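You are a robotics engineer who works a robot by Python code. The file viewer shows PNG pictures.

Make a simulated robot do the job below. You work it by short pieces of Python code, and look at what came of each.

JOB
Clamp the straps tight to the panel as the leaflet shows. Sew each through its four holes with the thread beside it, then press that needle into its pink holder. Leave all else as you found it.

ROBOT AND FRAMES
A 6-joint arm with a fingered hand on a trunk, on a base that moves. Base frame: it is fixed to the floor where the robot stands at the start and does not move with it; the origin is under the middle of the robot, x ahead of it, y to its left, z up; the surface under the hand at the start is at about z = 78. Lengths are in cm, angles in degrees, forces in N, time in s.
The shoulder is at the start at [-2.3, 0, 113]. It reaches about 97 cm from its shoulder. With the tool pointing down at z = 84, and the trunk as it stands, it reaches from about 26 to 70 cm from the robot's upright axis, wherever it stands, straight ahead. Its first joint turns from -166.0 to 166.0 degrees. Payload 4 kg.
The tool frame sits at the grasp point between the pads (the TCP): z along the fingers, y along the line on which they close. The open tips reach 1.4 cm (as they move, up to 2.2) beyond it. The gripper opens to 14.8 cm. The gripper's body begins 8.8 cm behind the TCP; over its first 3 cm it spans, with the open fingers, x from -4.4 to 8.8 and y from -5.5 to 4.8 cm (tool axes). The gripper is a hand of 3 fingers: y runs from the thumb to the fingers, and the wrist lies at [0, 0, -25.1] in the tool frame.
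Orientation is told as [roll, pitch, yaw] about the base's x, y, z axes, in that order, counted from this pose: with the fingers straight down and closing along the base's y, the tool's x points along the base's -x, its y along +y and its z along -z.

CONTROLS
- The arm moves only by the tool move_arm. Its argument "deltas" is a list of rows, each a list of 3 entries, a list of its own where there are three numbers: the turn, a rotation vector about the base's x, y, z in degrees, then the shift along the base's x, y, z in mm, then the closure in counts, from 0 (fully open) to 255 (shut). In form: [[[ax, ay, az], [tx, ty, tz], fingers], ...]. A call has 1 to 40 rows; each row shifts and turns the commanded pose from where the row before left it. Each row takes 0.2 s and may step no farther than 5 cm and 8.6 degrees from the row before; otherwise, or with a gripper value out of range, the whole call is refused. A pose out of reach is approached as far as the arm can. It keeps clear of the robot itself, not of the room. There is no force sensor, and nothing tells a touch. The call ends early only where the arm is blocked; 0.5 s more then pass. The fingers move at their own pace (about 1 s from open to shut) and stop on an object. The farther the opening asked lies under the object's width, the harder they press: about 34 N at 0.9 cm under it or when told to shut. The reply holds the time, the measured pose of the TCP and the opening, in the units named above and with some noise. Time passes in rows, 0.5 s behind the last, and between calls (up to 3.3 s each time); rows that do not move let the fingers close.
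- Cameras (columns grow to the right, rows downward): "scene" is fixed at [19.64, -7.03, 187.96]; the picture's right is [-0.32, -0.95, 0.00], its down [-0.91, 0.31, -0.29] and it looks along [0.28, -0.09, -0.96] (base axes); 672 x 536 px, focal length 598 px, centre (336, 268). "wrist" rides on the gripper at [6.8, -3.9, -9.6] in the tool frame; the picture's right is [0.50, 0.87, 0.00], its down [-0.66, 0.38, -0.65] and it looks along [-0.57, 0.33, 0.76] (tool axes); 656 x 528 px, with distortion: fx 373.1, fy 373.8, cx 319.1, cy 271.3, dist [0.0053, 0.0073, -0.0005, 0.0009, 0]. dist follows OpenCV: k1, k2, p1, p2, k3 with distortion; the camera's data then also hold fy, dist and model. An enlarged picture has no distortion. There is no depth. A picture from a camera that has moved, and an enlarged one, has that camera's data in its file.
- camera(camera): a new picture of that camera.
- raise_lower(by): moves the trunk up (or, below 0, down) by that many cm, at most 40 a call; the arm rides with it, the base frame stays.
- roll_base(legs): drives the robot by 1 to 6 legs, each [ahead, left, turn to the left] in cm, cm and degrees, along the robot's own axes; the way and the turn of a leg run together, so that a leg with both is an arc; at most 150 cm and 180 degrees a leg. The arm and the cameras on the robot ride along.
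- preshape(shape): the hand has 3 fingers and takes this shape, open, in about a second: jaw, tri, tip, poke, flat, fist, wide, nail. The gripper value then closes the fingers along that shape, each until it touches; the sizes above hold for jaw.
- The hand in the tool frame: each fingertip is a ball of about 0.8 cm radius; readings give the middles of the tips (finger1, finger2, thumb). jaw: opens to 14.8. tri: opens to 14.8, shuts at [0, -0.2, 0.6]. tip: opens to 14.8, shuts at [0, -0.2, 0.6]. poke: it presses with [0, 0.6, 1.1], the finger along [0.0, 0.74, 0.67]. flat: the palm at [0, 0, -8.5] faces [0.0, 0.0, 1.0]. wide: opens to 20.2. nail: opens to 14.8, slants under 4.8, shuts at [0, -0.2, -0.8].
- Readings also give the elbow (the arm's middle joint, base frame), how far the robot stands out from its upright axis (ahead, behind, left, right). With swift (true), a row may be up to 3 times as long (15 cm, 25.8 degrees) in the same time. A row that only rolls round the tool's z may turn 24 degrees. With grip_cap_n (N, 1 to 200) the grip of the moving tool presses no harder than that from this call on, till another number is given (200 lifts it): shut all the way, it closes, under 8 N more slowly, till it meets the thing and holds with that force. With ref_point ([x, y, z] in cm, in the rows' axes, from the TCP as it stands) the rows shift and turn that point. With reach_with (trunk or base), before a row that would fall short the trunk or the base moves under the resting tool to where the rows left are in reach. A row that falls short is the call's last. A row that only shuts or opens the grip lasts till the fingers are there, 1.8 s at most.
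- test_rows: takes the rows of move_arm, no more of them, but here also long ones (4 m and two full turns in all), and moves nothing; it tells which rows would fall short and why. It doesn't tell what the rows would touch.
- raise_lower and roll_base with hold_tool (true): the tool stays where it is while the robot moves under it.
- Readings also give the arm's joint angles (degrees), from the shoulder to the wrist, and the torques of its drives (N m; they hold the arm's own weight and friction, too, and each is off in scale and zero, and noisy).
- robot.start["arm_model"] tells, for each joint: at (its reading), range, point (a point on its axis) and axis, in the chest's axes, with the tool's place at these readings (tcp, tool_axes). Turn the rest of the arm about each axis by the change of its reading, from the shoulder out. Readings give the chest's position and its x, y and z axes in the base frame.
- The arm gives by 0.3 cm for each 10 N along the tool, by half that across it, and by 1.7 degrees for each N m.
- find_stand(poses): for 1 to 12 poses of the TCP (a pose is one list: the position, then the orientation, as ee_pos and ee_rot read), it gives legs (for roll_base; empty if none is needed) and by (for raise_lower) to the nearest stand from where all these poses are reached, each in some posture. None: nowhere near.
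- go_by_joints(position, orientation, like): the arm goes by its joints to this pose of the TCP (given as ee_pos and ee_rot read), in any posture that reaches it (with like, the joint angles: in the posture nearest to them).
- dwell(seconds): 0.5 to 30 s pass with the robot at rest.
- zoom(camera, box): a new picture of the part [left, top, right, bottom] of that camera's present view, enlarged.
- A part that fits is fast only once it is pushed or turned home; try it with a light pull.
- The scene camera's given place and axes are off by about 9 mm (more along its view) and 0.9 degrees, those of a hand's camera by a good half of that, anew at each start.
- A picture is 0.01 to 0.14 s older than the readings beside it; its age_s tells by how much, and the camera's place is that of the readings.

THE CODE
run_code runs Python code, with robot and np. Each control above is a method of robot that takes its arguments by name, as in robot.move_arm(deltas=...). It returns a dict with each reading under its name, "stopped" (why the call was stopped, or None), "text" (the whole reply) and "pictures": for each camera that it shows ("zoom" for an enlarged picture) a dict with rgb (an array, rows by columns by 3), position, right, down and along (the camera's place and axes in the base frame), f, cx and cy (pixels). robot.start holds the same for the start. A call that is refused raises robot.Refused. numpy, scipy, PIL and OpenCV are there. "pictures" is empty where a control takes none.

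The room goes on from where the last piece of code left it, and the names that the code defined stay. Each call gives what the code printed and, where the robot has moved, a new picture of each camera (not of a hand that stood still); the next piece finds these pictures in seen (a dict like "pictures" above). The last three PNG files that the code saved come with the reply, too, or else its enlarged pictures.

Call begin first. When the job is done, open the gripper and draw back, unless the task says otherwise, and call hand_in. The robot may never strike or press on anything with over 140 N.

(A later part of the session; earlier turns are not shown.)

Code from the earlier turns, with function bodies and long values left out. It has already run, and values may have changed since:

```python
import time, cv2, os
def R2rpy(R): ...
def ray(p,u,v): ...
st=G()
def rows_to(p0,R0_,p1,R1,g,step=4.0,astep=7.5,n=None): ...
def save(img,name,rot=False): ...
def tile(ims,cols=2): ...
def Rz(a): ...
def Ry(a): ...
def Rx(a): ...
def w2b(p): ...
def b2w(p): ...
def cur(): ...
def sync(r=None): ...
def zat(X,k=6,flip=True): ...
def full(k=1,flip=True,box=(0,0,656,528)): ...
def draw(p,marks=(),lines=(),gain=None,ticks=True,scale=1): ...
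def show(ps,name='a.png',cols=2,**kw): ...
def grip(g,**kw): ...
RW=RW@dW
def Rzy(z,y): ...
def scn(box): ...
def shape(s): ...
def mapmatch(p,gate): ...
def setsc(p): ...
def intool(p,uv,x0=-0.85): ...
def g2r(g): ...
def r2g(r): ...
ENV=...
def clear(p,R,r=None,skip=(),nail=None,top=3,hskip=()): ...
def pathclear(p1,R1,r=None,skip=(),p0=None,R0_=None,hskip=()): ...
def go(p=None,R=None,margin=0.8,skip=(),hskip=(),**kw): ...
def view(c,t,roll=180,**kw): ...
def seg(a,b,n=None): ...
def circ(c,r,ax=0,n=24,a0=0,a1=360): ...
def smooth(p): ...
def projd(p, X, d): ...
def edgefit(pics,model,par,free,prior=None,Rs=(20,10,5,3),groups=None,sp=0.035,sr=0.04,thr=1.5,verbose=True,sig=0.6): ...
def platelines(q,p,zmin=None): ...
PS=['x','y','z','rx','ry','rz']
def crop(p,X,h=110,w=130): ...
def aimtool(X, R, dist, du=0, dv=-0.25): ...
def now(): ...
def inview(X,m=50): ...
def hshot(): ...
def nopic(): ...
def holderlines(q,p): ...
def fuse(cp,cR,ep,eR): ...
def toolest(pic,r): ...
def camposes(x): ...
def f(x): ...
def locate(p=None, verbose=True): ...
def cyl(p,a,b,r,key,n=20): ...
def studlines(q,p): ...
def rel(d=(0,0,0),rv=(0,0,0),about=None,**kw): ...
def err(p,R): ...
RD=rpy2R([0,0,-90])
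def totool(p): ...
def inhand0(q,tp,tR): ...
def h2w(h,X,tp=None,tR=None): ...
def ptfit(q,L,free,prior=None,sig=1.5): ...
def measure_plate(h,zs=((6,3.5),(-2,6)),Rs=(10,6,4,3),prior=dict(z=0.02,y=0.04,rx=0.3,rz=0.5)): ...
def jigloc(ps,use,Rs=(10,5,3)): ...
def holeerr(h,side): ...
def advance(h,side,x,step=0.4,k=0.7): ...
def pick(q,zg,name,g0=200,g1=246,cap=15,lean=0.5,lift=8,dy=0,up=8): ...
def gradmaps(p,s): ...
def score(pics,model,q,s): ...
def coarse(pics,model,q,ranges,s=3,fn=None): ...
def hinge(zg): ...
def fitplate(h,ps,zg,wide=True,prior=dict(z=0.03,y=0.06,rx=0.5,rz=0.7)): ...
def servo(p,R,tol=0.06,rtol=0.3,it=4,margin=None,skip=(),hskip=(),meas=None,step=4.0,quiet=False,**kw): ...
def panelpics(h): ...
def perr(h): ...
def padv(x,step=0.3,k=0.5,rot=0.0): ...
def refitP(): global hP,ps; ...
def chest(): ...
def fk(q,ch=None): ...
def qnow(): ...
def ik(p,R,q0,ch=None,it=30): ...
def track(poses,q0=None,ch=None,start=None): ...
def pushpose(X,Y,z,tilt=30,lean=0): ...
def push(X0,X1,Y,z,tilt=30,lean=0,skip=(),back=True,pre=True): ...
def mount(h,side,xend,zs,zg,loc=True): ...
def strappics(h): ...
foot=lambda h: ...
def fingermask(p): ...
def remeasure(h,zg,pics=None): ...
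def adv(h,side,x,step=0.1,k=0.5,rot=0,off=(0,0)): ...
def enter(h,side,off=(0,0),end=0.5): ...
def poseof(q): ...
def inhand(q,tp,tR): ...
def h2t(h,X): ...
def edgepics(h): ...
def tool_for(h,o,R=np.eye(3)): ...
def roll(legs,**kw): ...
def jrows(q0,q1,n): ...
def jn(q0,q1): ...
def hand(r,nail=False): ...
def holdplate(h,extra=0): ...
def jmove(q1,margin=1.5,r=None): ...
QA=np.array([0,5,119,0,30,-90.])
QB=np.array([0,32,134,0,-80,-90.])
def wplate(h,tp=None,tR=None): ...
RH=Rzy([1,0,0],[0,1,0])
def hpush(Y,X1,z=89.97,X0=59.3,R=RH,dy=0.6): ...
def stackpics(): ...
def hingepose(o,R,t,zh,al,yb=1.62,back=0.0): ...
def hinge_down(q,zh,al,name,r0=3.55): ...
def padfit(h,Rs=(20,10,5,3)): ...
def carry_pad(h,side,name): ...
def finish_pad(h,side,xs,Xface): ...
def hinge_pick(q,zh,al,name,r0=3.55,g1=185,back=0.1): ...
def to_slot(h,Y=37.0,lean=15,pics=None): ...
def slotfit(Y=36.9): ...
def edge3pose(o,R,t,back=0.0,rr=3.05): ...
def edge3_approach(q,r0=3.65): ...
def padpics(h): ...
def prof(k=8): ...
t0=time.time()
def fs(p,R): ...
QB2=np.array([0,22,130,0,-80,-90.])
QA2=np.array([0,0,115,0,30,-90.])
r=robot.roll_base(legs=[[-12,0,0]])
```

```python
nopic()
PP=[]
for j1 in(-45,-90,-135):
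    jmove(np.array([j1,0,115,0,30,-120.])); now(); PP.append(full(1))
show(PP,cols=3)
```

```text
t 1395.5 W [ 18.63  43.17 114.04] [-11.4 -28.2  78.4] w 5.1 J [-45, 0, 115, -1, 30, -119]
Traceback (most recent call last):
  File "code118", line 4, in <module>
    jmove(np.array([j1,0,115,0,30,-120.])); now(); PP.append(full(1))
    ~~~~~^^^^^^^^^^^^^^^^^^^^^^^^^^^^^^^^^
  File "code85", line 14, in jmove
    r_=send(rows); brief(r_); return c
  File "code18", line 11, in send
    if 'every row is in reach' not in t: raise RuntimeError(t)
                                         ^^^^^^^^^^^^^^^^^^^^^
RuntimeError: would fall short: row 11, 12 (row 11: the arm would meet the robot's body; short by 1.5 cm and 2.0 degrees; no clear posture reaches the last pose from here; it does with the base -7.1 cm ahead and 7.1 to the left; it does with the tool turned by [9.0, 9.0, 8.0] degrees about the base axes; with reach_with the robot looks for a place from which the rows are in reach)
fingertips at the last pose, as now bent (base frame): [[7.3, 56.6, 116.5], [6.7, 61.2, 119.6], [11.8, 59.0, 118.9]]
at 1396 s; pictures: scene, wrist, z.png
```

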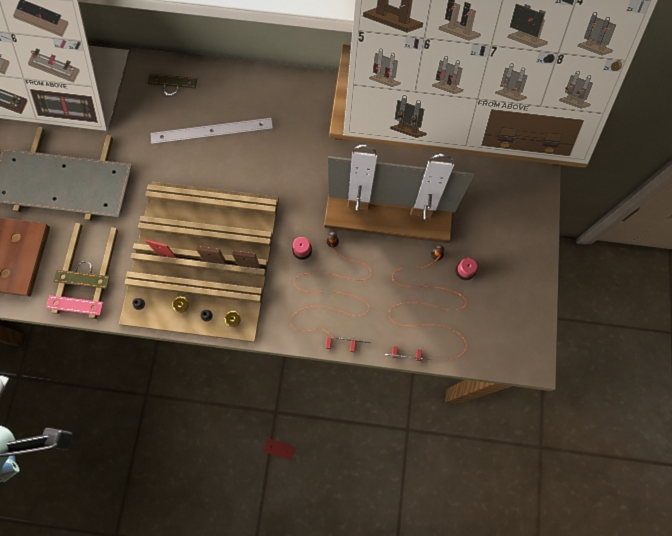

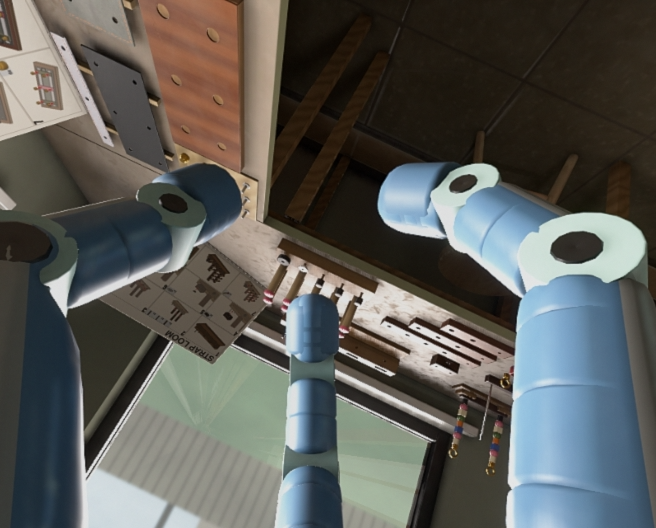

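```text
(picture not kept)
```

```python
nopic()
PP=[]
for q1 in([-45,15,110,0,85,-30.],[-45,15,110,0,85,60.]):
    print(fk(np.array(q1))[0]); jmove(np.array(q1)); now(); PP.append(full(1))
show(PP,cols=2)
```

```text
[  3.963  28.357 106.968]
t 1403.5 W [  3.97  28.25 107.04] [-28.9  21.1 -16.9] w 5.1 J [-45, 15, 110, 0, 85, -30]
[  3.954  28.363 106.971]
t 1407.7 W [  3.65  28.43 107.14] [-23.9 -26.4 -96. ] w 5.1 J [-45, 14, 111, 0, 84, 60]
at 1409 s; pictures: scene, wrist, z.png, a.png
```

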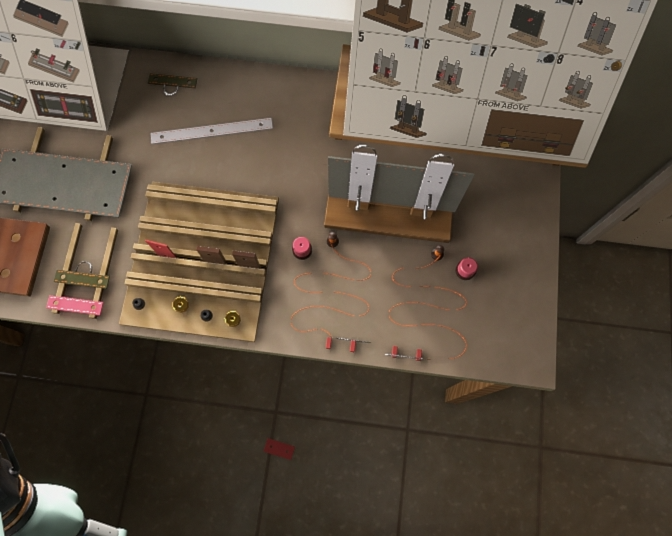

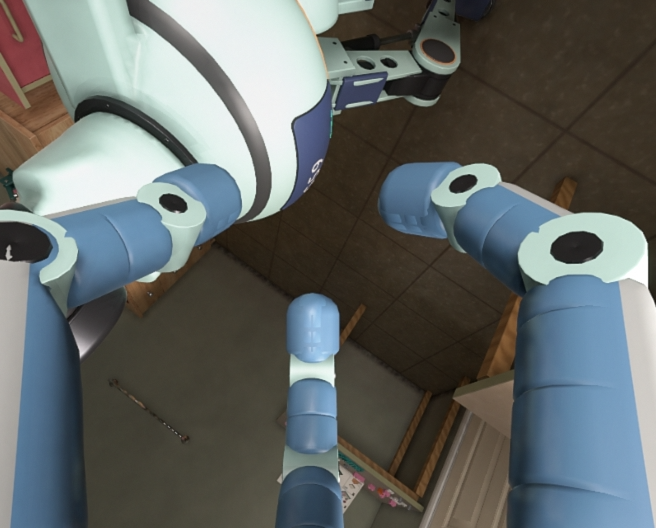

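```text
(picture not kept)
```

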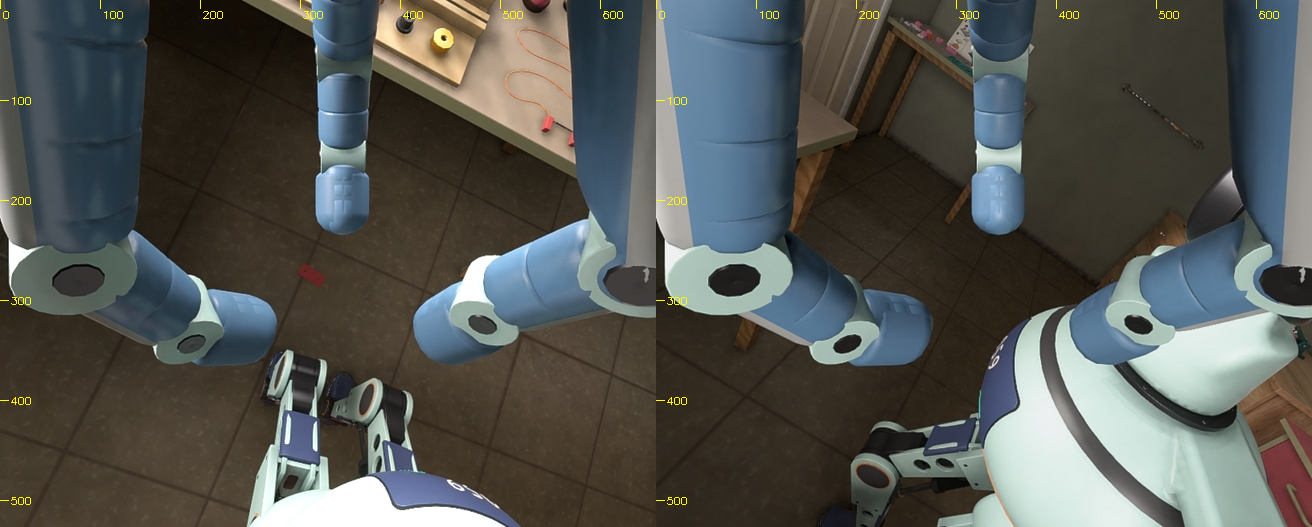

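```python
nopic()
PP2=[]
for q1 in([-60,15,110,0,90,120.],[-60,15,110,0,90,165.]):
    print(fk(np.array(q1))[0]); jmove(np.array(q1)); now(); PP2.append(full(1))
show(PP2,cols=2)
```

```text
[ -3.364  31.484 109.082]
t 1413.8 W [ -3.48  31.46 108.99] [  16.   -36.5 -151.4] w 5.1 J [-60, 15, 110, 0, 90, 120]
[ -3.365  31.487 109.08 ]
t 1416.6 W [ -3.37  31.58 109.2 ] [ 36.5 -15.1 164.1] w 5.1 J [-60, 15, 110, 0, 90, 165]
at 1417 s; pictures: scene, wrist, z.png, a.png
```

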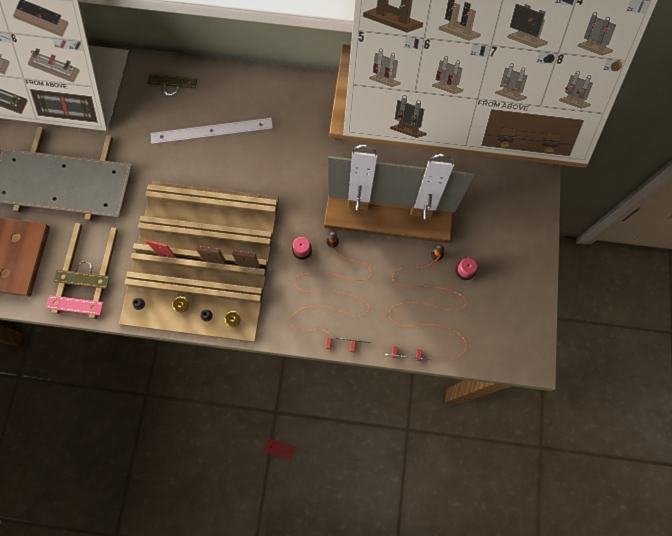

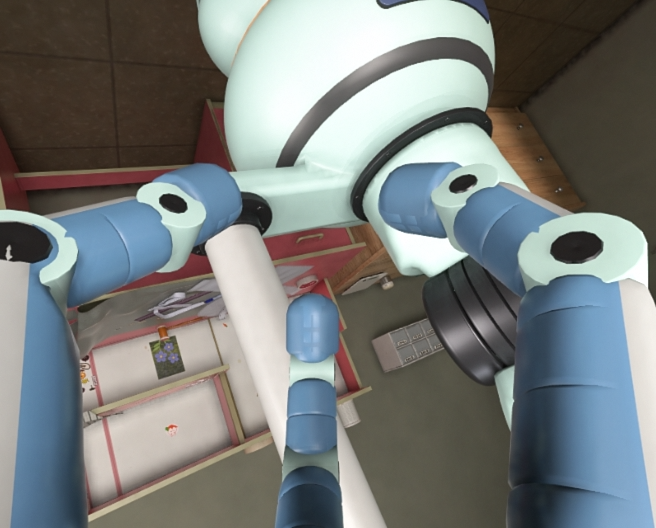

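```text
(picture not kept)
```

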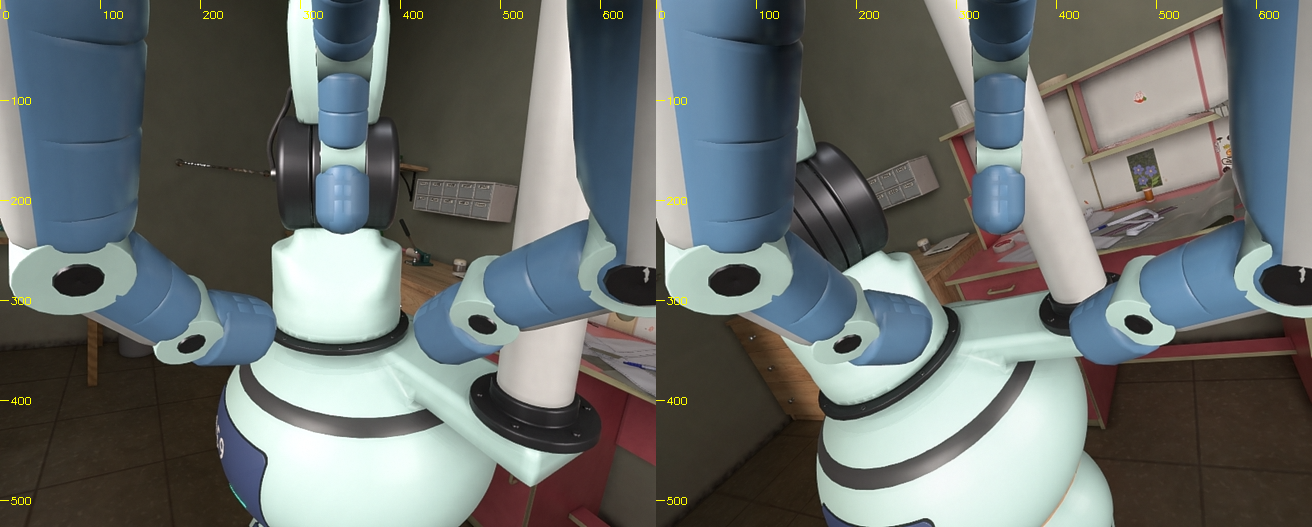

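```python
nopic()
def hit(p,u,v,z=0):
    o_,d=ray(p,u,v); return o_+d*(z-o_[2])/d[2]
print(hit(PP2[1],1103-656,428),hit(PP2[1],1340-656,405),hit(PP2[1],820-656,420))
s=scn([250,425,310,473]); print(hit(s,336,268)); show([s])
jmove(np.array([-30,5,115,0,55,0.])); jmove(np.array([0,-3,120,0,50,0.])); now(); print(st.last['text'])
```

```text
[-105.799  -12.33     0.   ] [-118.396   61.802    0.   ] [-104.771 -190.841    0.   ]
[17.549 17.041  0.   ]
t 1426.1 W [ 17.46  27.12 106.58] [ -1.4   3.5 -58.1] w 5.1 J [-30, 5, 115, 0, 55, 0]
t 1428.1 W [ 22.85   6.79 108.69] [  5.8   0.2 -88. ] w 5.1 J [0, -3, 120, 0, 50, 0]
t: 1428.7
ee_pos: [23.54, -3.81, 108.69]
ee_rot: [5.9, 0.2, -113.8]
grip_width: 5.1
shape: jaw
fingertips: [[2.74, 1.54, 0.65], [-2.77, 1.62, 0.62], [-0.01, -3.27, 0.6]]
joint angles: [0.1, -3.2, 0.0, 120.3, 0.1, 49.8, -0.1]
joint torques: [-0.62, -9.91, -1.21, -4.73, 0.04, -0.27, -0.12]
elbow: [-6.82, 9.69, 150.26]
trunk travel left (down, up): [-27.9, 3.8]
robot x, y, heading: [-10.79, 11.47, -23.6]
stands out: [41.4, 27.5, 35.7, 26.0]
chest position: [-15.44, 13.44, 113.39]
chest axes: [[0.9074, -0.4005, -0.1275], [0.4038, 0.9149, 0.0], [0.1166, -0.0514, 0.9918]]
at 1429 s; pictures: scene, wrist, z.png, a.png
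```

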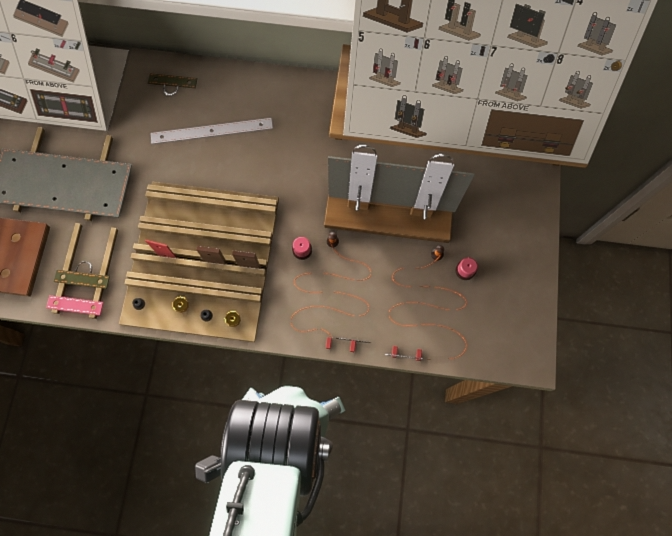

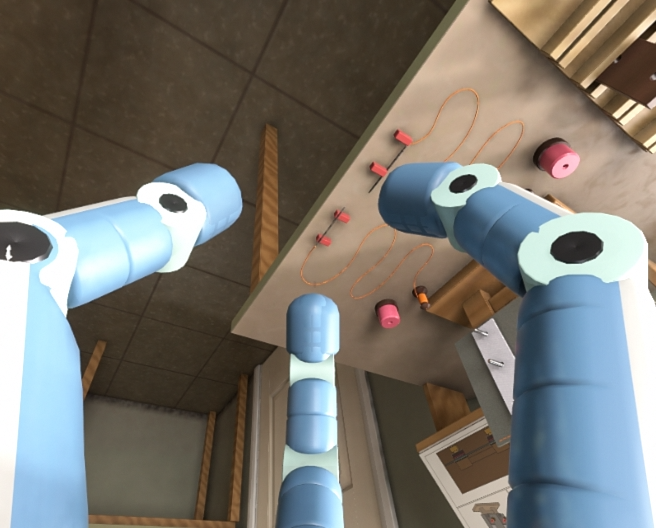

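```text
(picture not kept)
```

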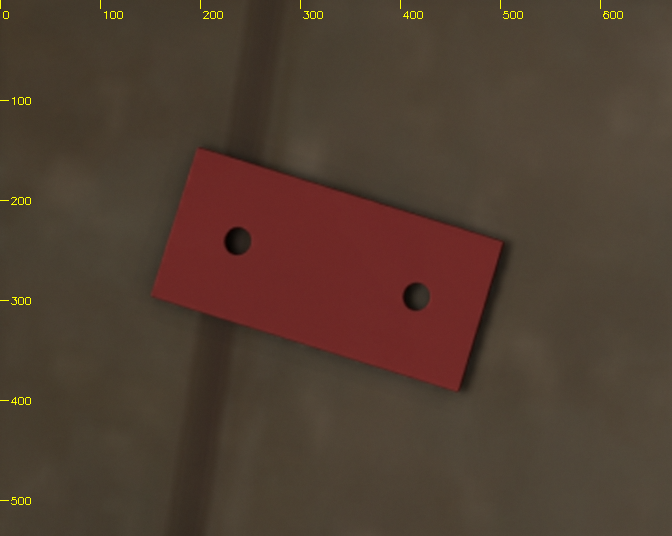

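```python
nopic()
r=robot.roll_base(legs=[[-12,0,0]]); sync(r); print(r['stopped'],b2w(r['robot x, y, heading'][:2]+[0]))
for by in(-10,-10,-7.9):
    r=robot.raise_lower(by=by); sync(r); print(r['stopped'],b2w(r['ee_pos']),chest()[0],chest()[1][:,2],r['joint angles'],r['trunk travel left (down, up)'],r['stands out'])
now(); print(st.last['text'])
```

```text
None [-25.933   5.091   0.   ]
None [11.177  6.378 98.75 ] [-32.908   4.92  103.51 ] [0.186 0.007 0.983] [0.2, -4.6, 0.0, 117.4, 0.2, 50.8, -0.2] [-17.9, 13.8] [41.4, 31.2, 35.7, 26.0]
None [11.035  6.51  88.87 ] [-31.912   4.769  93.67 ] [0.224 0.008 0.975] [0.2, -8.1, 0.0, 119.1, 0.2, 50.4, -0.2] [-7.9, 23.8] [41.4, 31.7, 35.7, 26.0]
None [11.003  6.394 80.9  ] [-30.395   4.872  85.81 ] [0.242 0.009 0.97 ] [0.2, -11.6, 0.0, 122.1, 0.2, 49.9, -0.2] [0.0, 31.7] [41.3, 30.7, 35.7, 26.0]
t: 1439.7
ee_pos: [12.7, 0.95, 80.87]
ee_rot: [5.7, 0.1, -113.9]
grip_width: 5.1
shape: jaw
fingertips: [[2.74, 1.54, 0.65], [-2.77, 1.62, 0.62], [-0.01, -3.27, 0.6]]
joint angles: [0.2, -11.5, 0.0, 122.1, 0.2, 49.8, -0.2]
joint torques: [-0.53, -9.44, -0.93, -4.65, 0.07, -0.29, -0.14]
elbow: [-17.69, 14.28, 122.43]
trunk travel left (down, up): [0.0, 31.7]
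robot x, y, heading: [-21.15, 15.92, -23.8]
stands out: [41.3, 30.7, 35.7, 26.0]
chest position: [-25.21, 17.64, 85.81]
chest axes: [[0.8876, -0.3917, -0.2422], [0.4037, 0.9149, 0.0], [0.2216, -0.0978, 0.9702]]
at 1440 s; pictures: scene, wrist, z.png
```

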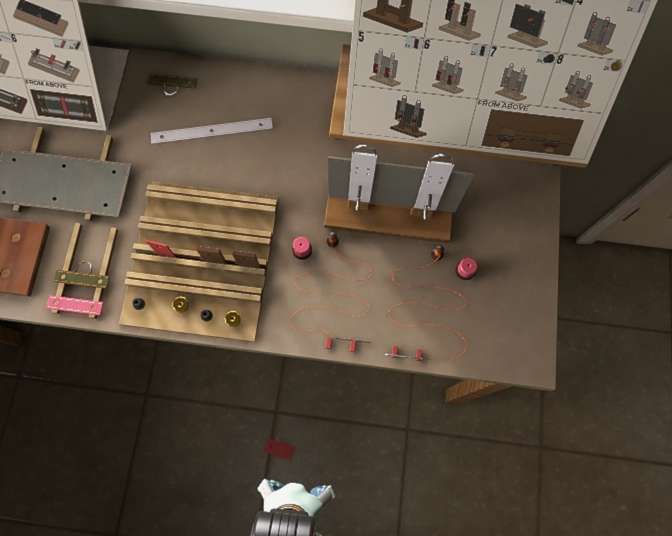

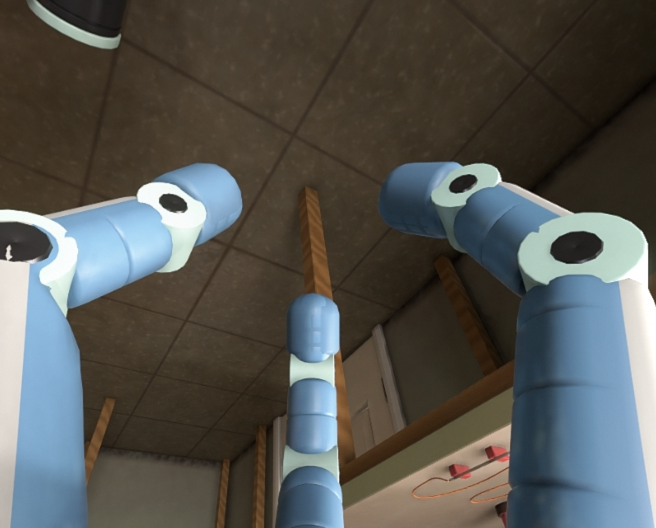

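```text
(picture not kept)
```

```python
nopic()
ch=chest(); print(ch[0])
for j1 in(0,20,35,50,70):
    best=min((fk(np.array([j1,118,j3,0,0,0.]),ch)[2][4][2],j3) for j3 in range(2,100)); w=fk(np.array([j1,118,best[1],0,0,0.]),ch)[2][4]; print(j1,best,w)
def tpath(ps):
    rows=[]; p0,R0_=st.p,st.R
    for p,R in ps:
        rows+=rows_to(p0,R0_,w2b(p),RW@R,st.g,n=12); p0,R0_=w2b(p),RW@R
    return robot.test_rows(deltas=rows)['text'].split('\n')[0]
for X,Y in((0,5),(5,5),(10,5),(15,5),(0,-5),(5,-5),(0,-12),(-5,-15),(0,15),(0,22)):
    print(X,Y,tpath([([15,Y,50],RD),([X+5,Y,12],RD),([X,Y,0.5],RD)]))
```

```text
[-30.381   4.867  85.81 ]
0 (np.float64(22.430876169709784), 54) [-2.07   5.891 22.431]
20 (np.float64(23.00673217850943), 55) [-4.486 -7.63  23.007]
35 (np.float64(24.13766915535352), 57) [ -9.774 -16.235  24.138]
50 (np.float64(25.739580762768604), 59) [-16.847 -22.906  25.74 ]
70 (np.float64(28.32690365806222), 63) [-28.322 -27.464  28.327]
0 5 would fall short: row 27, 28, 29, 30, 31, 32, 33, 34, 35, 36 (row 27: the arm would meet the robot's body; short by 1.0 cm and 0.0 degrees; no clear posture reaches the last pose from here; with reach_with the robot looks for a place from which the rows are in reach)
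5 5 would fall short: row 32, 33, 34, 35, 36 (row 32: the arm would meet the robot's body; short by 0.8 cm and 0.0 degrees; no clear posture reaches the last pose from here; with reach_with the robot looks for a place from which the rows are in reach)
10 5 every row is in reach
15 5 would fall short: row 35, 36 (row 35: joint 2 at its end (1 is at the shoulder); short by 0.9 cm and 0.0 degrees; no clear posture reaches the last pose from here; with reach_with the robot looks for a place from which the rows are in reach)
0 -5 would fall short: row 29, 30, 31, 32, 33, 34, 35, 36 (row 29: the arm would meet the robot's body; short by 0.8 cm and 0.0 degrees; no clear posture reaches the last pose from here; with reach_with the robot looks for a place from which the rows are in reach)
5 -5 every row is in reach
0 -12 would fall short: row 34, 35, 36 (row 34: the arm would meet the robot's body; short by 0.4 cm and 0.0 degrees; no clear posture reaches the last pose from here; with reach_with the robot looks for a place from which the rows are in reach)
-5 -15 would fall short: row 31, 32, 33, 34, 35, 36 (row 31: the arm would meet the robot's body; short by 1.0 cm and 0.0 degrees; no clear posture reaches the last pose from here; with reach_with the robot looks for a place from which the rows are in reach)
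0 15 would fall short: row 29, 30, 31, 32, 33, 34, 35, 36 (row 29: the arm would meet the robot's body; short by 1.0 cm and 0.0 degrees; no clear posture reaches the last pose from here; with reach_with the robot looks for a place from which the rows are in reach)
0 22 would fall short: row 34, 35, 36 (row 34: the arm would meet the robot's body; short by 0.9 cm and 0.0 degrees; no clear posture reaches the last pose from here; with reach_with the robot looks for a place from which the rows are in reach)
at 1444 s; pictures: scene, wrist, z.png
```

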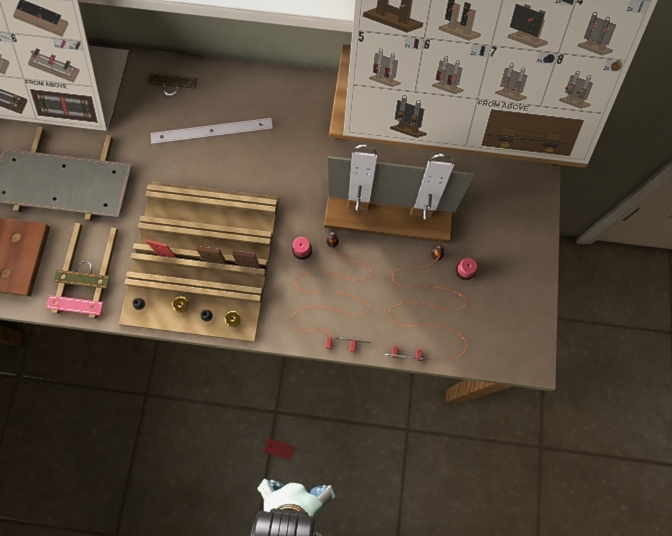

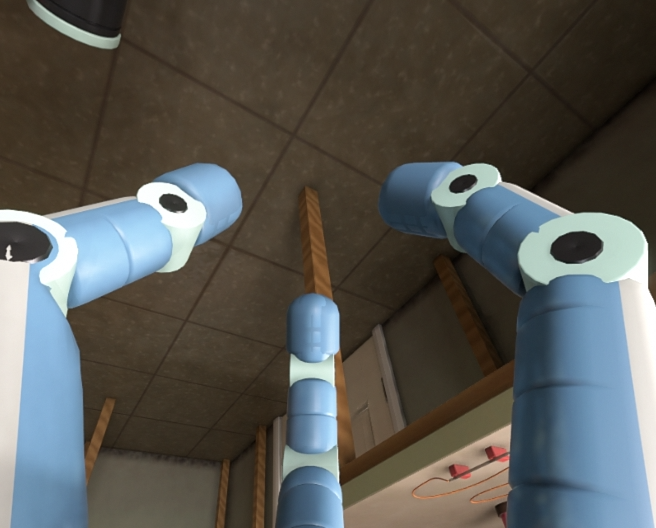

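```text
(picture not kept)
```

```python
nopic()
for Y in(5,0,-5,-10,15):
    out=[]
    for X in(3,5,7,9,11):
        t=tpath([([15,Y,50],RD),([X+3,Y,12],RD),([X,Y,-0.6],RD)]); out.append('ok' if 'every' in t else ('body' if 'body' in t else 'j2' if 'joint 2' in t else t[:80]))
    print(Y,out)
track([([15,5,50],RD),([13,5,30],RD),([12,5,12],RD),([9,5,0],RD)])
```

```text
5 ["would fall short: row 16, 29, 30, 31, 32, 33, 34, 35, 36 (row 16: the arm can't ", "would fall short: row 17, 33, 34, 35, 36 (row 17: the arm can't take that pose f", "would fall short: row 30, 33 (row 30: the arm can't take that pose from this pos", "would fall short: row 18, 31, 36 (row 18: the arm can't take that pose from this", 'j2']
0 ['would fall short: row 21, 30, 31, 32, 33, 34, 35, 36 (row 21: joint 4 at its end', 'body', 'ok', 'ok', 'j2']
-5 ['body', 'ok', 'ok', 'j2', 'j2']
-10 ['ok', 'ok', 'j2', 'j2', 'j2']
15 ['body', 'body', 'ok', 'j2', 'j2']
  q [  2.  33. 118.   2.  14.  -2.] min|j6| 14  limit margin 21  minJ2 -8 err 0.00
  q [   2.   63.  104.  158.    1. -158.] min|j6| 0  limit margin 6  minJ2 38 err 0.01
  q [  2.  91.  74.  24.   1. -23.] min|j6| 1  limit margin -5  minJ2 67 err 0.01
  q [  1. 115.  40.   2.  10.  -1.] min|j6| 2  limit margin 3  minJ2 95 err 0.00
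at 1450 s; pictures: scene, wrist, z.png
```

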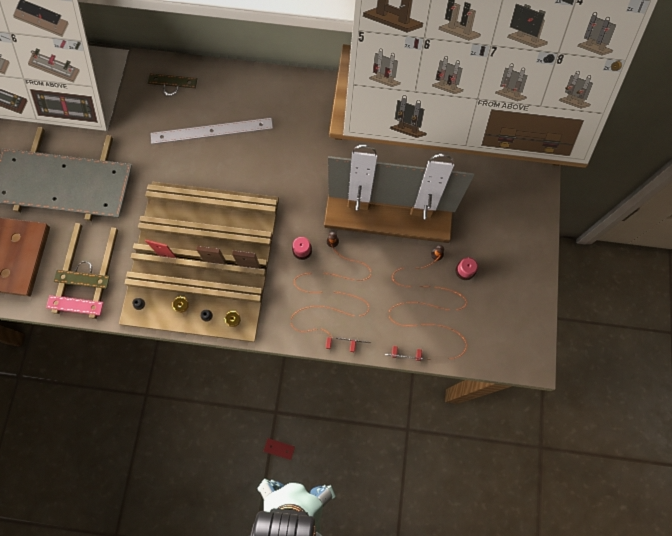

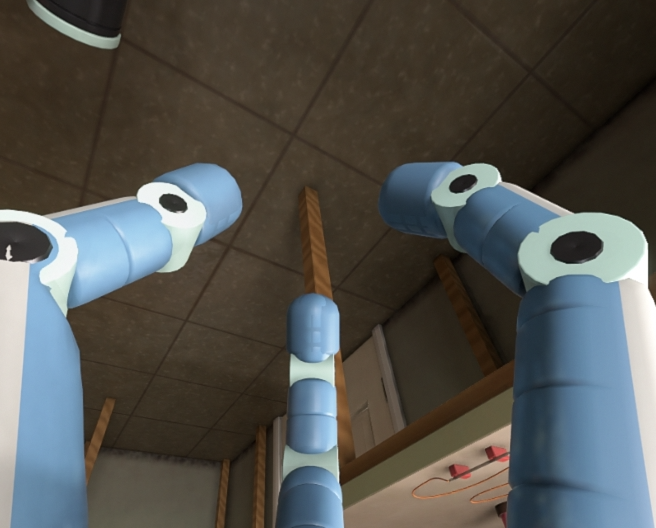

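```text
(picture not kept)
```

```python
nopic()
r=robot.roll_base(legs=[[10.2,16.7,0]]); sync(r); print(r['stopped'],b2w(r['robot x, y, heading'][:2]+[0]),r['robot x, y, heading'][2]+25.88); now(); sync()
ENV['table']=(np.array([35.5,-36,62.]),np.array([97,120,78.]))
PB=np.array([17.55,17.04,0]); RB=Rz(-9.5)@RD
qf,e=ik(PB+[0,0,0.3],RB,[7,115,40,0,12,0]); print(qf,e)
q12,e=ik(PB+[5,0,14],RB,qf); print(q12,e)
W_=[qnow(),np.array([5,25,132,0,25,0.]),np.array([6,60,105,0,15,0.]),q12]
for a,b in zip(W_[:-1],W_[1:]):
    for t in(0.5,1):
        f_=fk(a+(b-a)*t); print(f_[0].round(1),'elbow',f_[2][2].round(1),'wrist',f_[2][4].round(1),clear(f_[0],f_[1],top=1))
```

```text
None [-16.796  21.494   0.   ] 2.1799999999999997
[  6.771 114.027  44.086  11.65    8.126  -6.541] 2.2199790460875617e-05
[  6.775  88.228  75.991  41.478   2.473 -36.461] 0.0005756757387643584
[18.3 21.1 66.5] elbow [ -1.1  21.8 118.7] wrist [20.5 21.3 91.5] [(11.38, 'table', 'palm')]
[10.8 19.5 54.2] elbow [  8.6  20.8 111.8] wrist [17.7 19.7 78.2] [(11.8, 'table', 'wrist')]
[15.6 18.7 44.3] elbow [ 15.3  20.  102.6] wrist [22.1 18.9 68.5] [(7.39, 'table', 'wrist')]
[17.3 17.9 33. ] elbow [19.  19.3 91.8] wrist [23.4 18.1 57.3] [(6.97, 'table', 'wrist')]
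[21.2 18.4 23.2] elbow [19.5 18.8 82.5] wrist [24.1 17.5 48.1] [(11.95, 'table', 'wrist')]
[22.5 17.  14. ] elbow [17.7 18.4 73.5] wrist [22.6 17.  39.1] [(20.31, 'table', 'wrist')]
at 1457 s; pictures: scene, wrist, z.png
```

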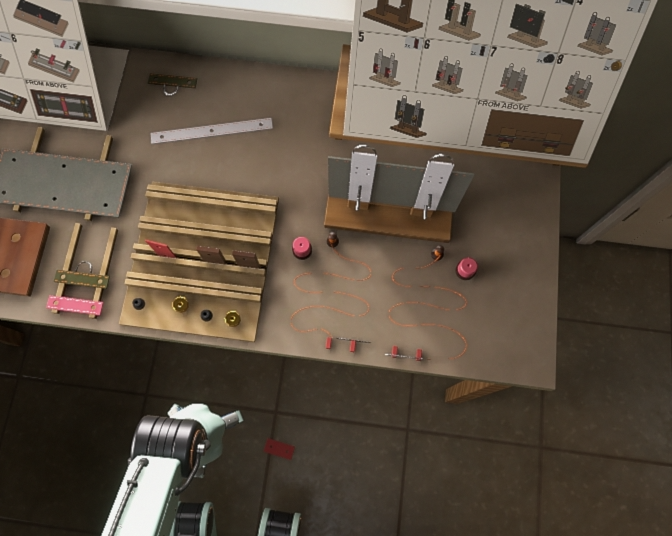

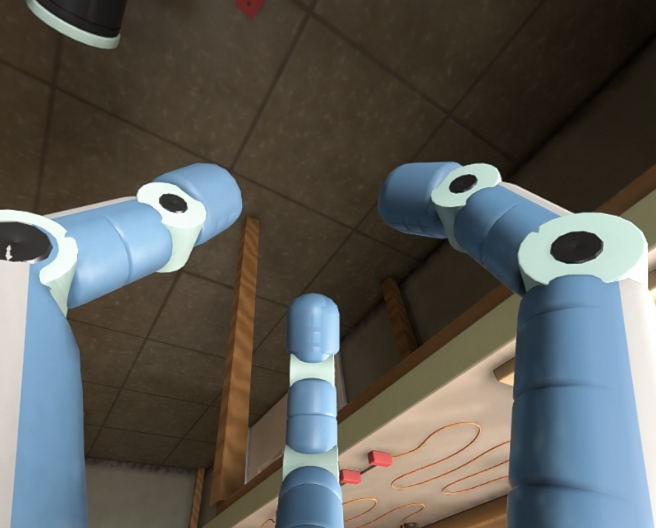

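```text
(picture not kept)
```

```python
nopic()
shape('nail'); grip(160)
DOWNQ=[np.array([5,25,125,0,25,0.]),np.array([6,60,100,0,18,0.]),np.array([6.8,90,68,0,16,0.])]
for q1 in DOWNQ: print(fk(q1)[0]); jmove(q1,margin=4)
now(); print(st.tips.tolist(),st.last['grip_width']); show([full(1),scn([230,400,342,490])])
```

```text
[17.781 19.179 54.864]
t 1466.3 W [17.65 19.23 54.75] [ -9.2  -1.2 -92.7] w 5.42 J [5, 25, 125, 0, 25, 0]
[21.154 17.67  33.293]
Traceback (most recent call last):
  File "code126", line 4, in <module>
    for q1 in DOWNQ: print(fk(q1)[0]); jmove(q1,margin=4)
                                       ~~~~~^^^^^^^^^^^^^
  File "code85", line 13, in jmove
    if c[0]<margin: raise RuntimeError('clearance %s'%(c,))
                    ^^^^^^^^^^^^^^^^^^^^^^^^^^^^^^^^^^^^^^^
RuntimeError: clearance (3.05, 'table', 'wrist')
at 1466 s; pictures: scene, wrist, z.png
```

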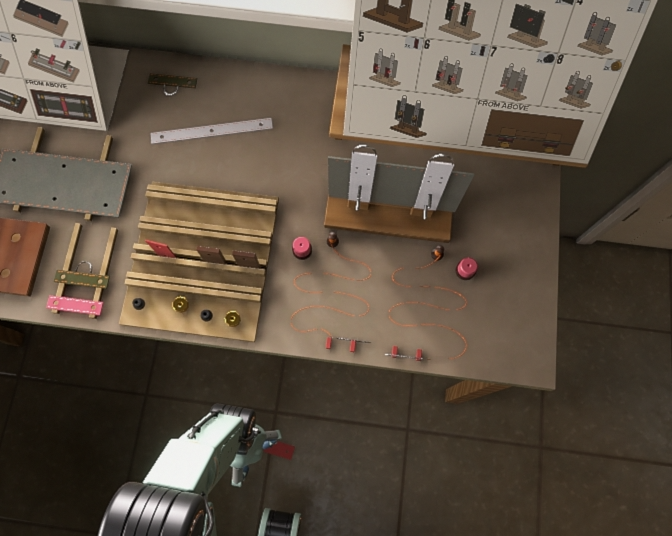

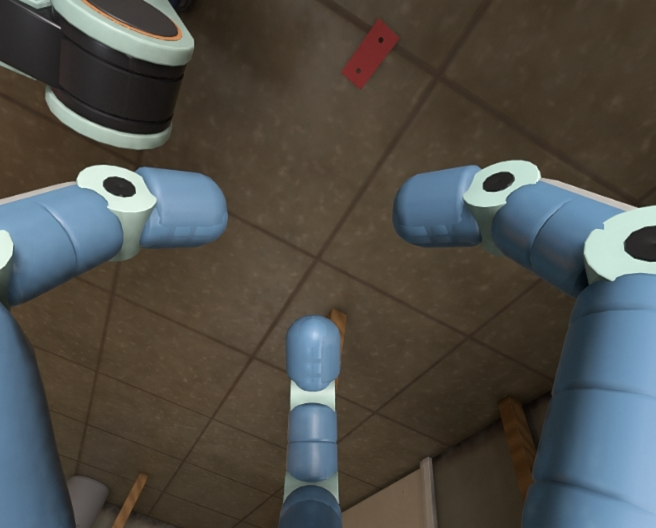

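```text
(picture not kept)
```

```python
nopic()
DOWNQ=[np.array([5,25,128,0,20,0.]),np.array([6,60,105,0,13,0.]),np.array([6.8,92,70,0,12,0.])]
for q1 in DOWNQ: print(fk(q1)[0]); print(jmove(q1,margin=4))
now(); print(st.tips.tolist(),st.last['grip_width']); show([full(1),scn([230,400,342,490])])
```

```text
[16.938 19.199 54.096]
t 1470.6 W [17.12 19.07 54.34] [ -6.9  -1.  -92.7] w 5.42 J [5, 25, 128, 1, 20, -1]
(8.73, 'table', 'wrist')
[18.173 17.847 32.774]
t 1472.6 W [18.44 17.61 32.84] [-11.7  -1.6 -93.9] w 5.42 J [6, 60, 105, 0, 13, 0]
(5.7, 'table', 'wrist')
[19.534 16.49  12.144]
t 1474.6 W [19.36 16.74 11.86] [ -8.   -1.7 -94.4] w 5.42 J [6, 92, 70, 0, 12, 1]
(7.65, 'table', 'wrist')
[[3.1, 1.8, -0.37], [-2.96, 1.82, -0.38], [0.06, -3.59, -0.44]] 5.42
at 1476 s; pictures: scene, wrist, z.png, a.png
```

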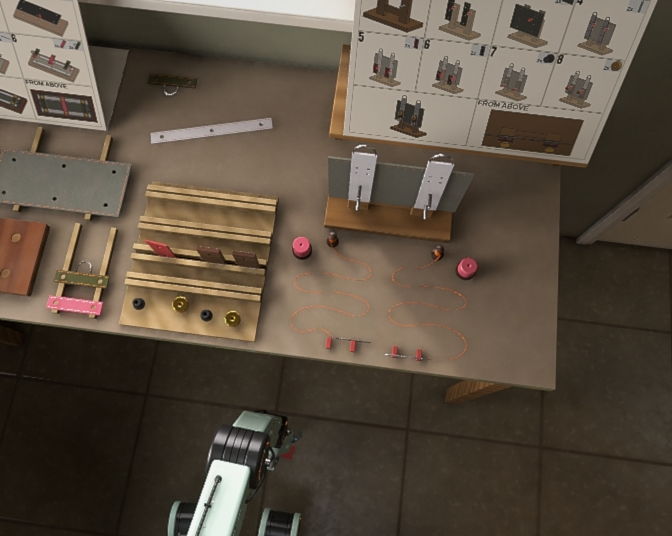

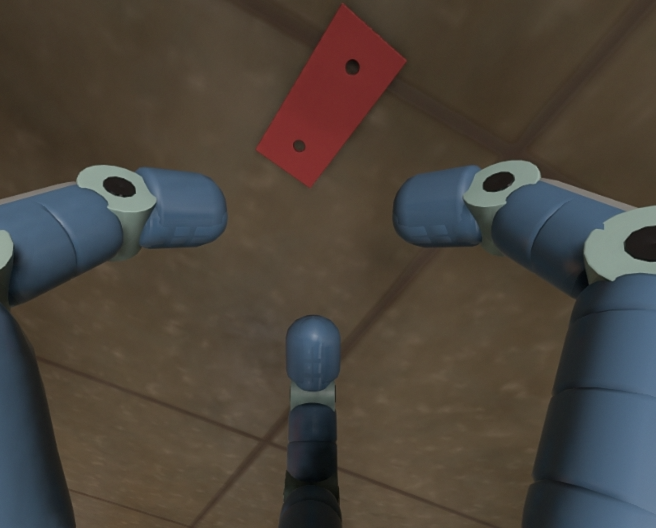

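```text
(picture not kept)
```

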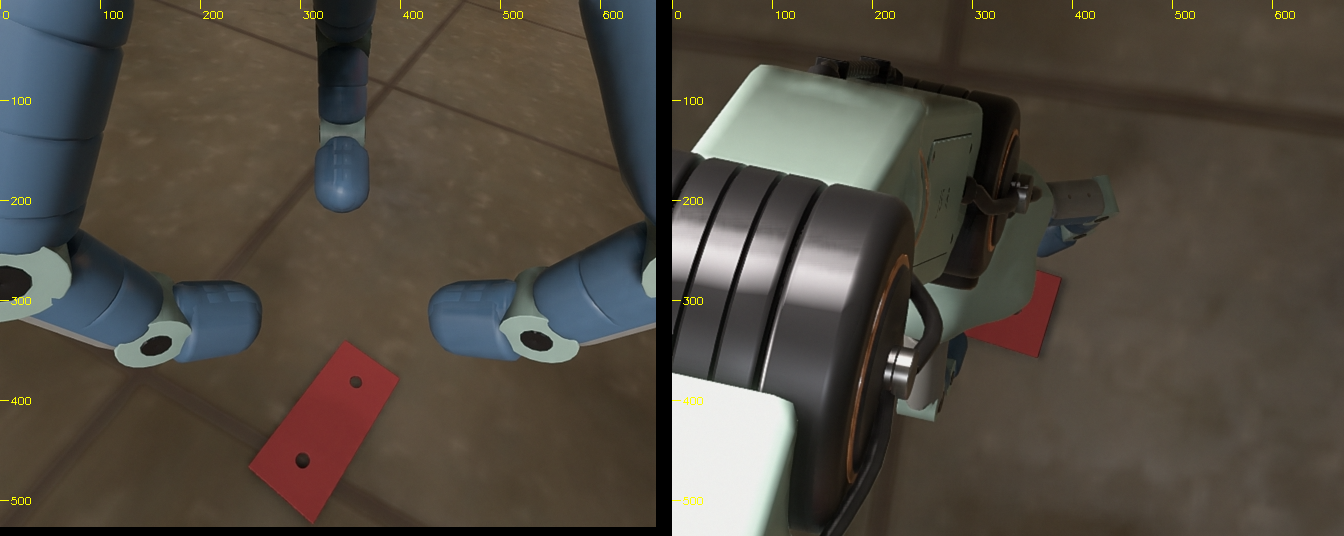

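```python
nopic()
def flatq(c,az,z,t=0.29):
    e=np.array([np.cos(np.radians(az)),np.sin(np.radians(az)),0]); x=np.array([0,0,-1.]); Rb=np.array([x,np.cross(e,x),e]).T
    o=np.array([c[0],c[1],z+t])+2.5*e
    return dict(id='F%f'%time.time(),x=o[0],y=o[1],z=o[2],rx=0,ry=0,rz=0,Rb=Rb,w=4.0,top=1.8,bot=-6.8,t=t,rs=0.365)
R3=Rzy([1,0,0],[0,1,0]); 
# tool pose in plate frame with f2 at the plate's top end
def R_f2top(): 
    for a in range(0,360,30):
        R=Rx(a)@RH
        if (R@[np.cos(np.radians(150)),np.sin(np.radians(150)),0])[2]>0.99: return R,a
RF2,a_=R_f2top(); print(a_)
qF=flatq(PB,-99.5,0); o,R=poseof(qF); Rt=R@RF2; pt=o+R@[0,0,1.8-2.43]; print(pt,R2rpy(Rt))
track([(pt+[1,0,5],Rt),(pt+[0,0,0],Rt)])
go(pt+[0.7,0,5],Rt,step=1.5); now()
p=fingermask(zat(o+R@[0,0,-2.5],1.6))
qF=edgefit([p],platelines,qF,['x','y','rx'],Rs=(30,15,8,4)); q2=edgefit([p],platelines,qF,PS,Rs=(4,3))
save(draw(p,lines=platelines(qF,p)),'a.png')
```

```text
30
[17.241 15.196  0.29 ] [   0.     0.  -129.5]
  q [  9. 103.  61.  47.   3. -14.] min|j6| 3  limit margin 15  minJ2 94 err 0.01
  q [  9. 114.  44.  15.   8.  18.] min|j6| 5  limit margin 4  minJ2 108 err 0.00
t 1480.5 W [17.83 15.12  5.1 ] [  -0.3   -0.4 -129.4] w 5.42 J [9, 103, 61, 45, 3, -13]
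x=17.432(0.007) y=15.221(0.007) rx=-0.667(0.109) | n [149] med [1.1]
x=17.398(0.005) y=15.097(0.009) z=0.060(0.017) rx=-0.414(0.072) ry=-0.430(0.241) rz=-0.265(0.565) | n [151] med [0.1]
at 1481 s; pictures: scene, wrist, z.png, a.png
```

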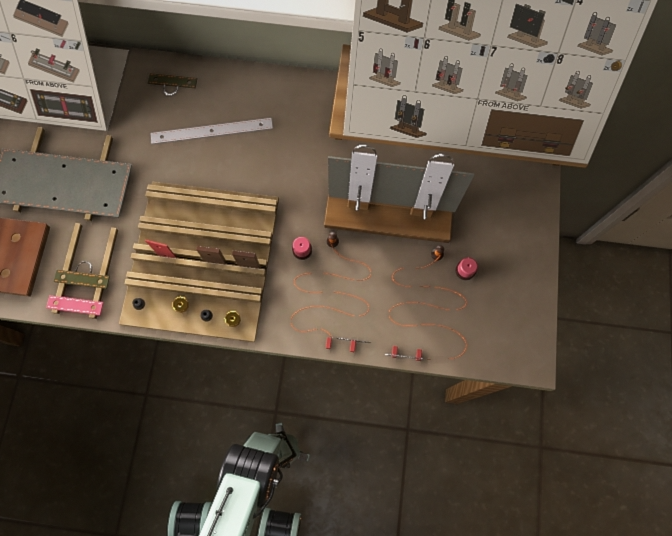

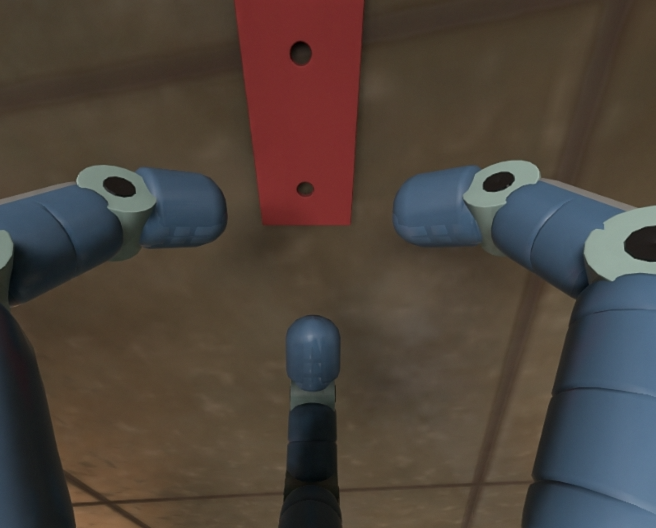

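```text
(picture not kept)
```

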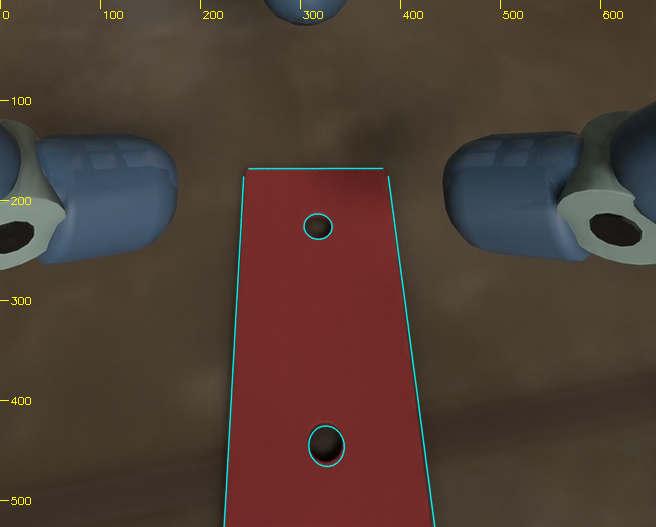

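```python
nopic()
qF=dict(q2,ry=0,rz=0); o,R=poseof(qF); Rt=R@RF2; pt=o+R@[0,0,1.8-2.43]
servo(pt+[0,0,1.8],Rt,tol=0.08,step=1)
p=fingermask(zat(o+R@[0,0,-2.5],1.5)); qF=edgefit([p],platelines,qF,PS,Rs=(10,5,3)); qF=dict(qF,ry=0,rz=0); o,R=poseof(qF); Rt=R@RF2; pt=o+R@[0,0,1.8-2.43]
servo(pt+[0,0,1.3],Rt,tol=0.08,step=1)
def rep(): print('cmd %.2f meas %.2f'%(cur()[0][2],st.tp[2]),'tips',st.tips.round(2).tolist(),'inplate',((st.tp+st.tips@st.tR.T-o)@R).round(2).tolist(),'tq',st.last['joint torques'][1:4:2])
rep()
for i in range(5):
    rel([0,0,-0.25],step=0.25); now(); rep()
```

```text
servo 3 at [17.5  15.78  1.83] err [-0.01 -0.06  0.03] [ 0.07 -0.09 -0.05] w 5.42
x=17.276(0.004) y=15.014(0.005) z=0.138(0.009) rx=-0.351(0.062) ry=-0.433(0.155) rz=-0.026(0.423) | n [178] med [0.2]
servo 4 at [17.44 15.64  1.5 ] err [-0.06  0.   -0.07] [ 0.06 -0.04 -0.09] w 5.42
cmd 1.53 meas 1.50 tips [[3.1, 1.8, -0.37], [-2.96, 1.82, -0.38], [0.06, -3.59, -0.44]] inplate [[-1.73, 3.17, -2.43], [-1.75, 0.16, 2.83], [-1.81, -3.02, -2.48]] tq [-17.61, -0.46]
cmd 1.28 meas 1.15 tips [[3.1, 1.8, -0.37], [-2.96, 1.82, -0.38], [0.06, -3.59, -0.44]] inplate [[-1.4, 3.12, -2.53], [-1.4, 0.09, 2.72], [-1.44, -3.07, -2.61]] tq [-17.62, -0.82]
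cmd 1.03 meas 0.98 tips [[3.1, 1.8, -0.37], [-2.96, 1.82, -0.38], [0.06, -3.59, -0.44]] inplate [[-1.23, 3.15, -2.44], [-1.23, 0.13, 2.81], [-1.27, -3.03, -2.52]] tq [-17.27, -0.94]
cmd 0.78 meas 0.68 tips [[3.1, 1.8, -0.37], [-2.96, 1.82, -0.38], [0.06, -3.59, -0.44]] inplate [[-0.92, 3.24, -2.49], [-0.92, 0.21, 2.76], [-0.97, -2.94, -2.57]] tq [-17.29, -1.49]
cmd 0.53 meas 0.54 tips [[3.1, 1.8, -0.37], [-3.14, 1.76, -0.4], [0.0, -3.54, -0.51]] inplate [[-0.78, 3.17, -2.54], [-0.79, 0.01, 2.83], [-0.91, -3.0, -2.55]] tq [-16.42, -1.04]
cmd 0.28 meas 0.56 tips [[3.03, 1.76, -0.36], [-3.09, 1.68, -0.39], [0.01, -3.55, -0.36]] inplate [[-0.79, 3.15, -2.54], [-0.81, 0.01, 2.72], [-0.79, -2.96, -2.59]] tq [-13.96, -2.06]
at 1503 s; pictures: scene, wrist, z.png
```

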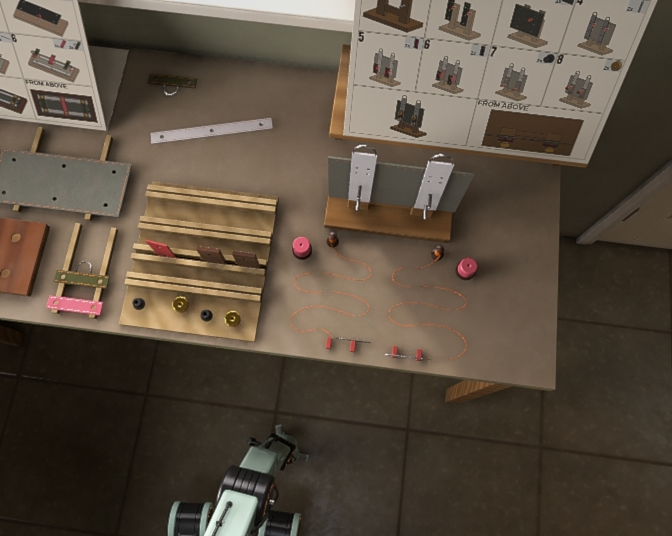

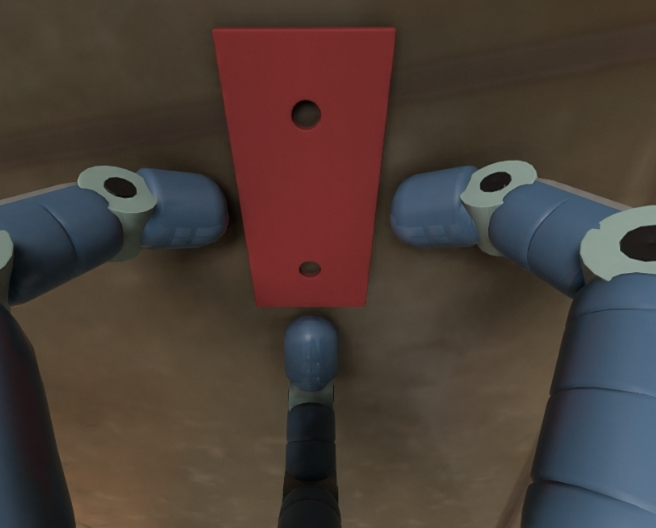

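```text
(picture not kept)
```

```python
nopic()
grip(215,grip_cap_n=5); now(); rep(); robot.dwell(seconds=1); now(); rep()
p=fingermask(zat(o+R@[0,0,-2.5],1.5)); q2=edgefit([p],platelines,qF,PS,Rs=(20,10,5,3))
a=zat(o+R@[0,2,-2.2],6); b=zat(o+R@[0,0,1.8],6);c=zat(o+R@[0,-2,-2.2],6)
save(tile([draw(p,lines=platelines(q2,p),gain=1.4),draw(b,gain=1.6),draw(a,gain=1.6),draw(c,gain=1.6)]),'a.png')
```

```text
cmd 0.28 meas 0.27 tips [[2.37, 1.5, -0.64], [-2.17, 1.32, -0.78], [0.02, -3.13, -0.53]] inplate [[-0.78, 2.76, -2.05], [-0.91, 0.32, 1.78], [-0.66, -2.42, -2.35]] tq [-14.9, 0.04]
cmd 0.28 meas 0.29 tips [[2.44, 1.38, -0.61], [-2.15, 1.17, -0.8], [0.02, -3.13, -0.53]] inplate [[-0.77, 2.71, -2.17], [-0.95, 0.22, 1.69], [-0.68, -2.41, -2.34]] tq [-14.42, -0.36]
x=17.477(0.005) y=15.474(0.007) z=0.271(0.010) rx=-0.765(0.062) ry=-0.231(0.140) rz=1.808(0.354) | n [139] med [0.2]
at 1510 s; pictures: scene, wrist, z.png, a.png
```

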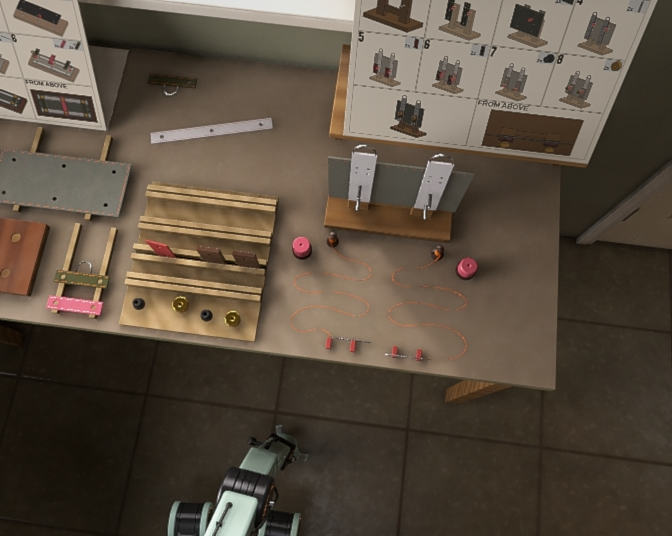

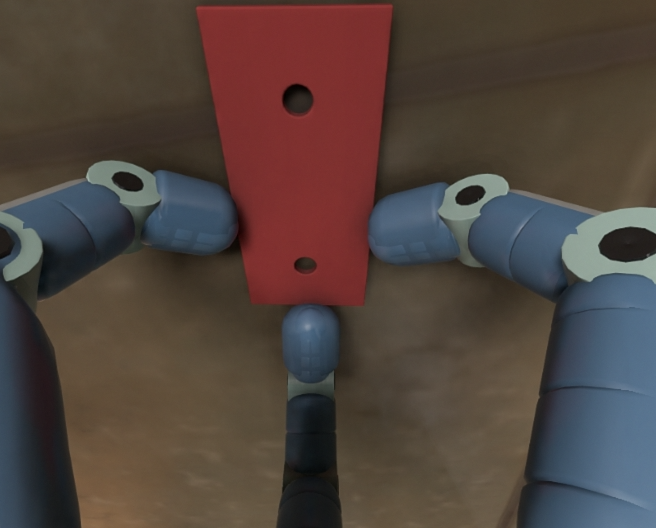

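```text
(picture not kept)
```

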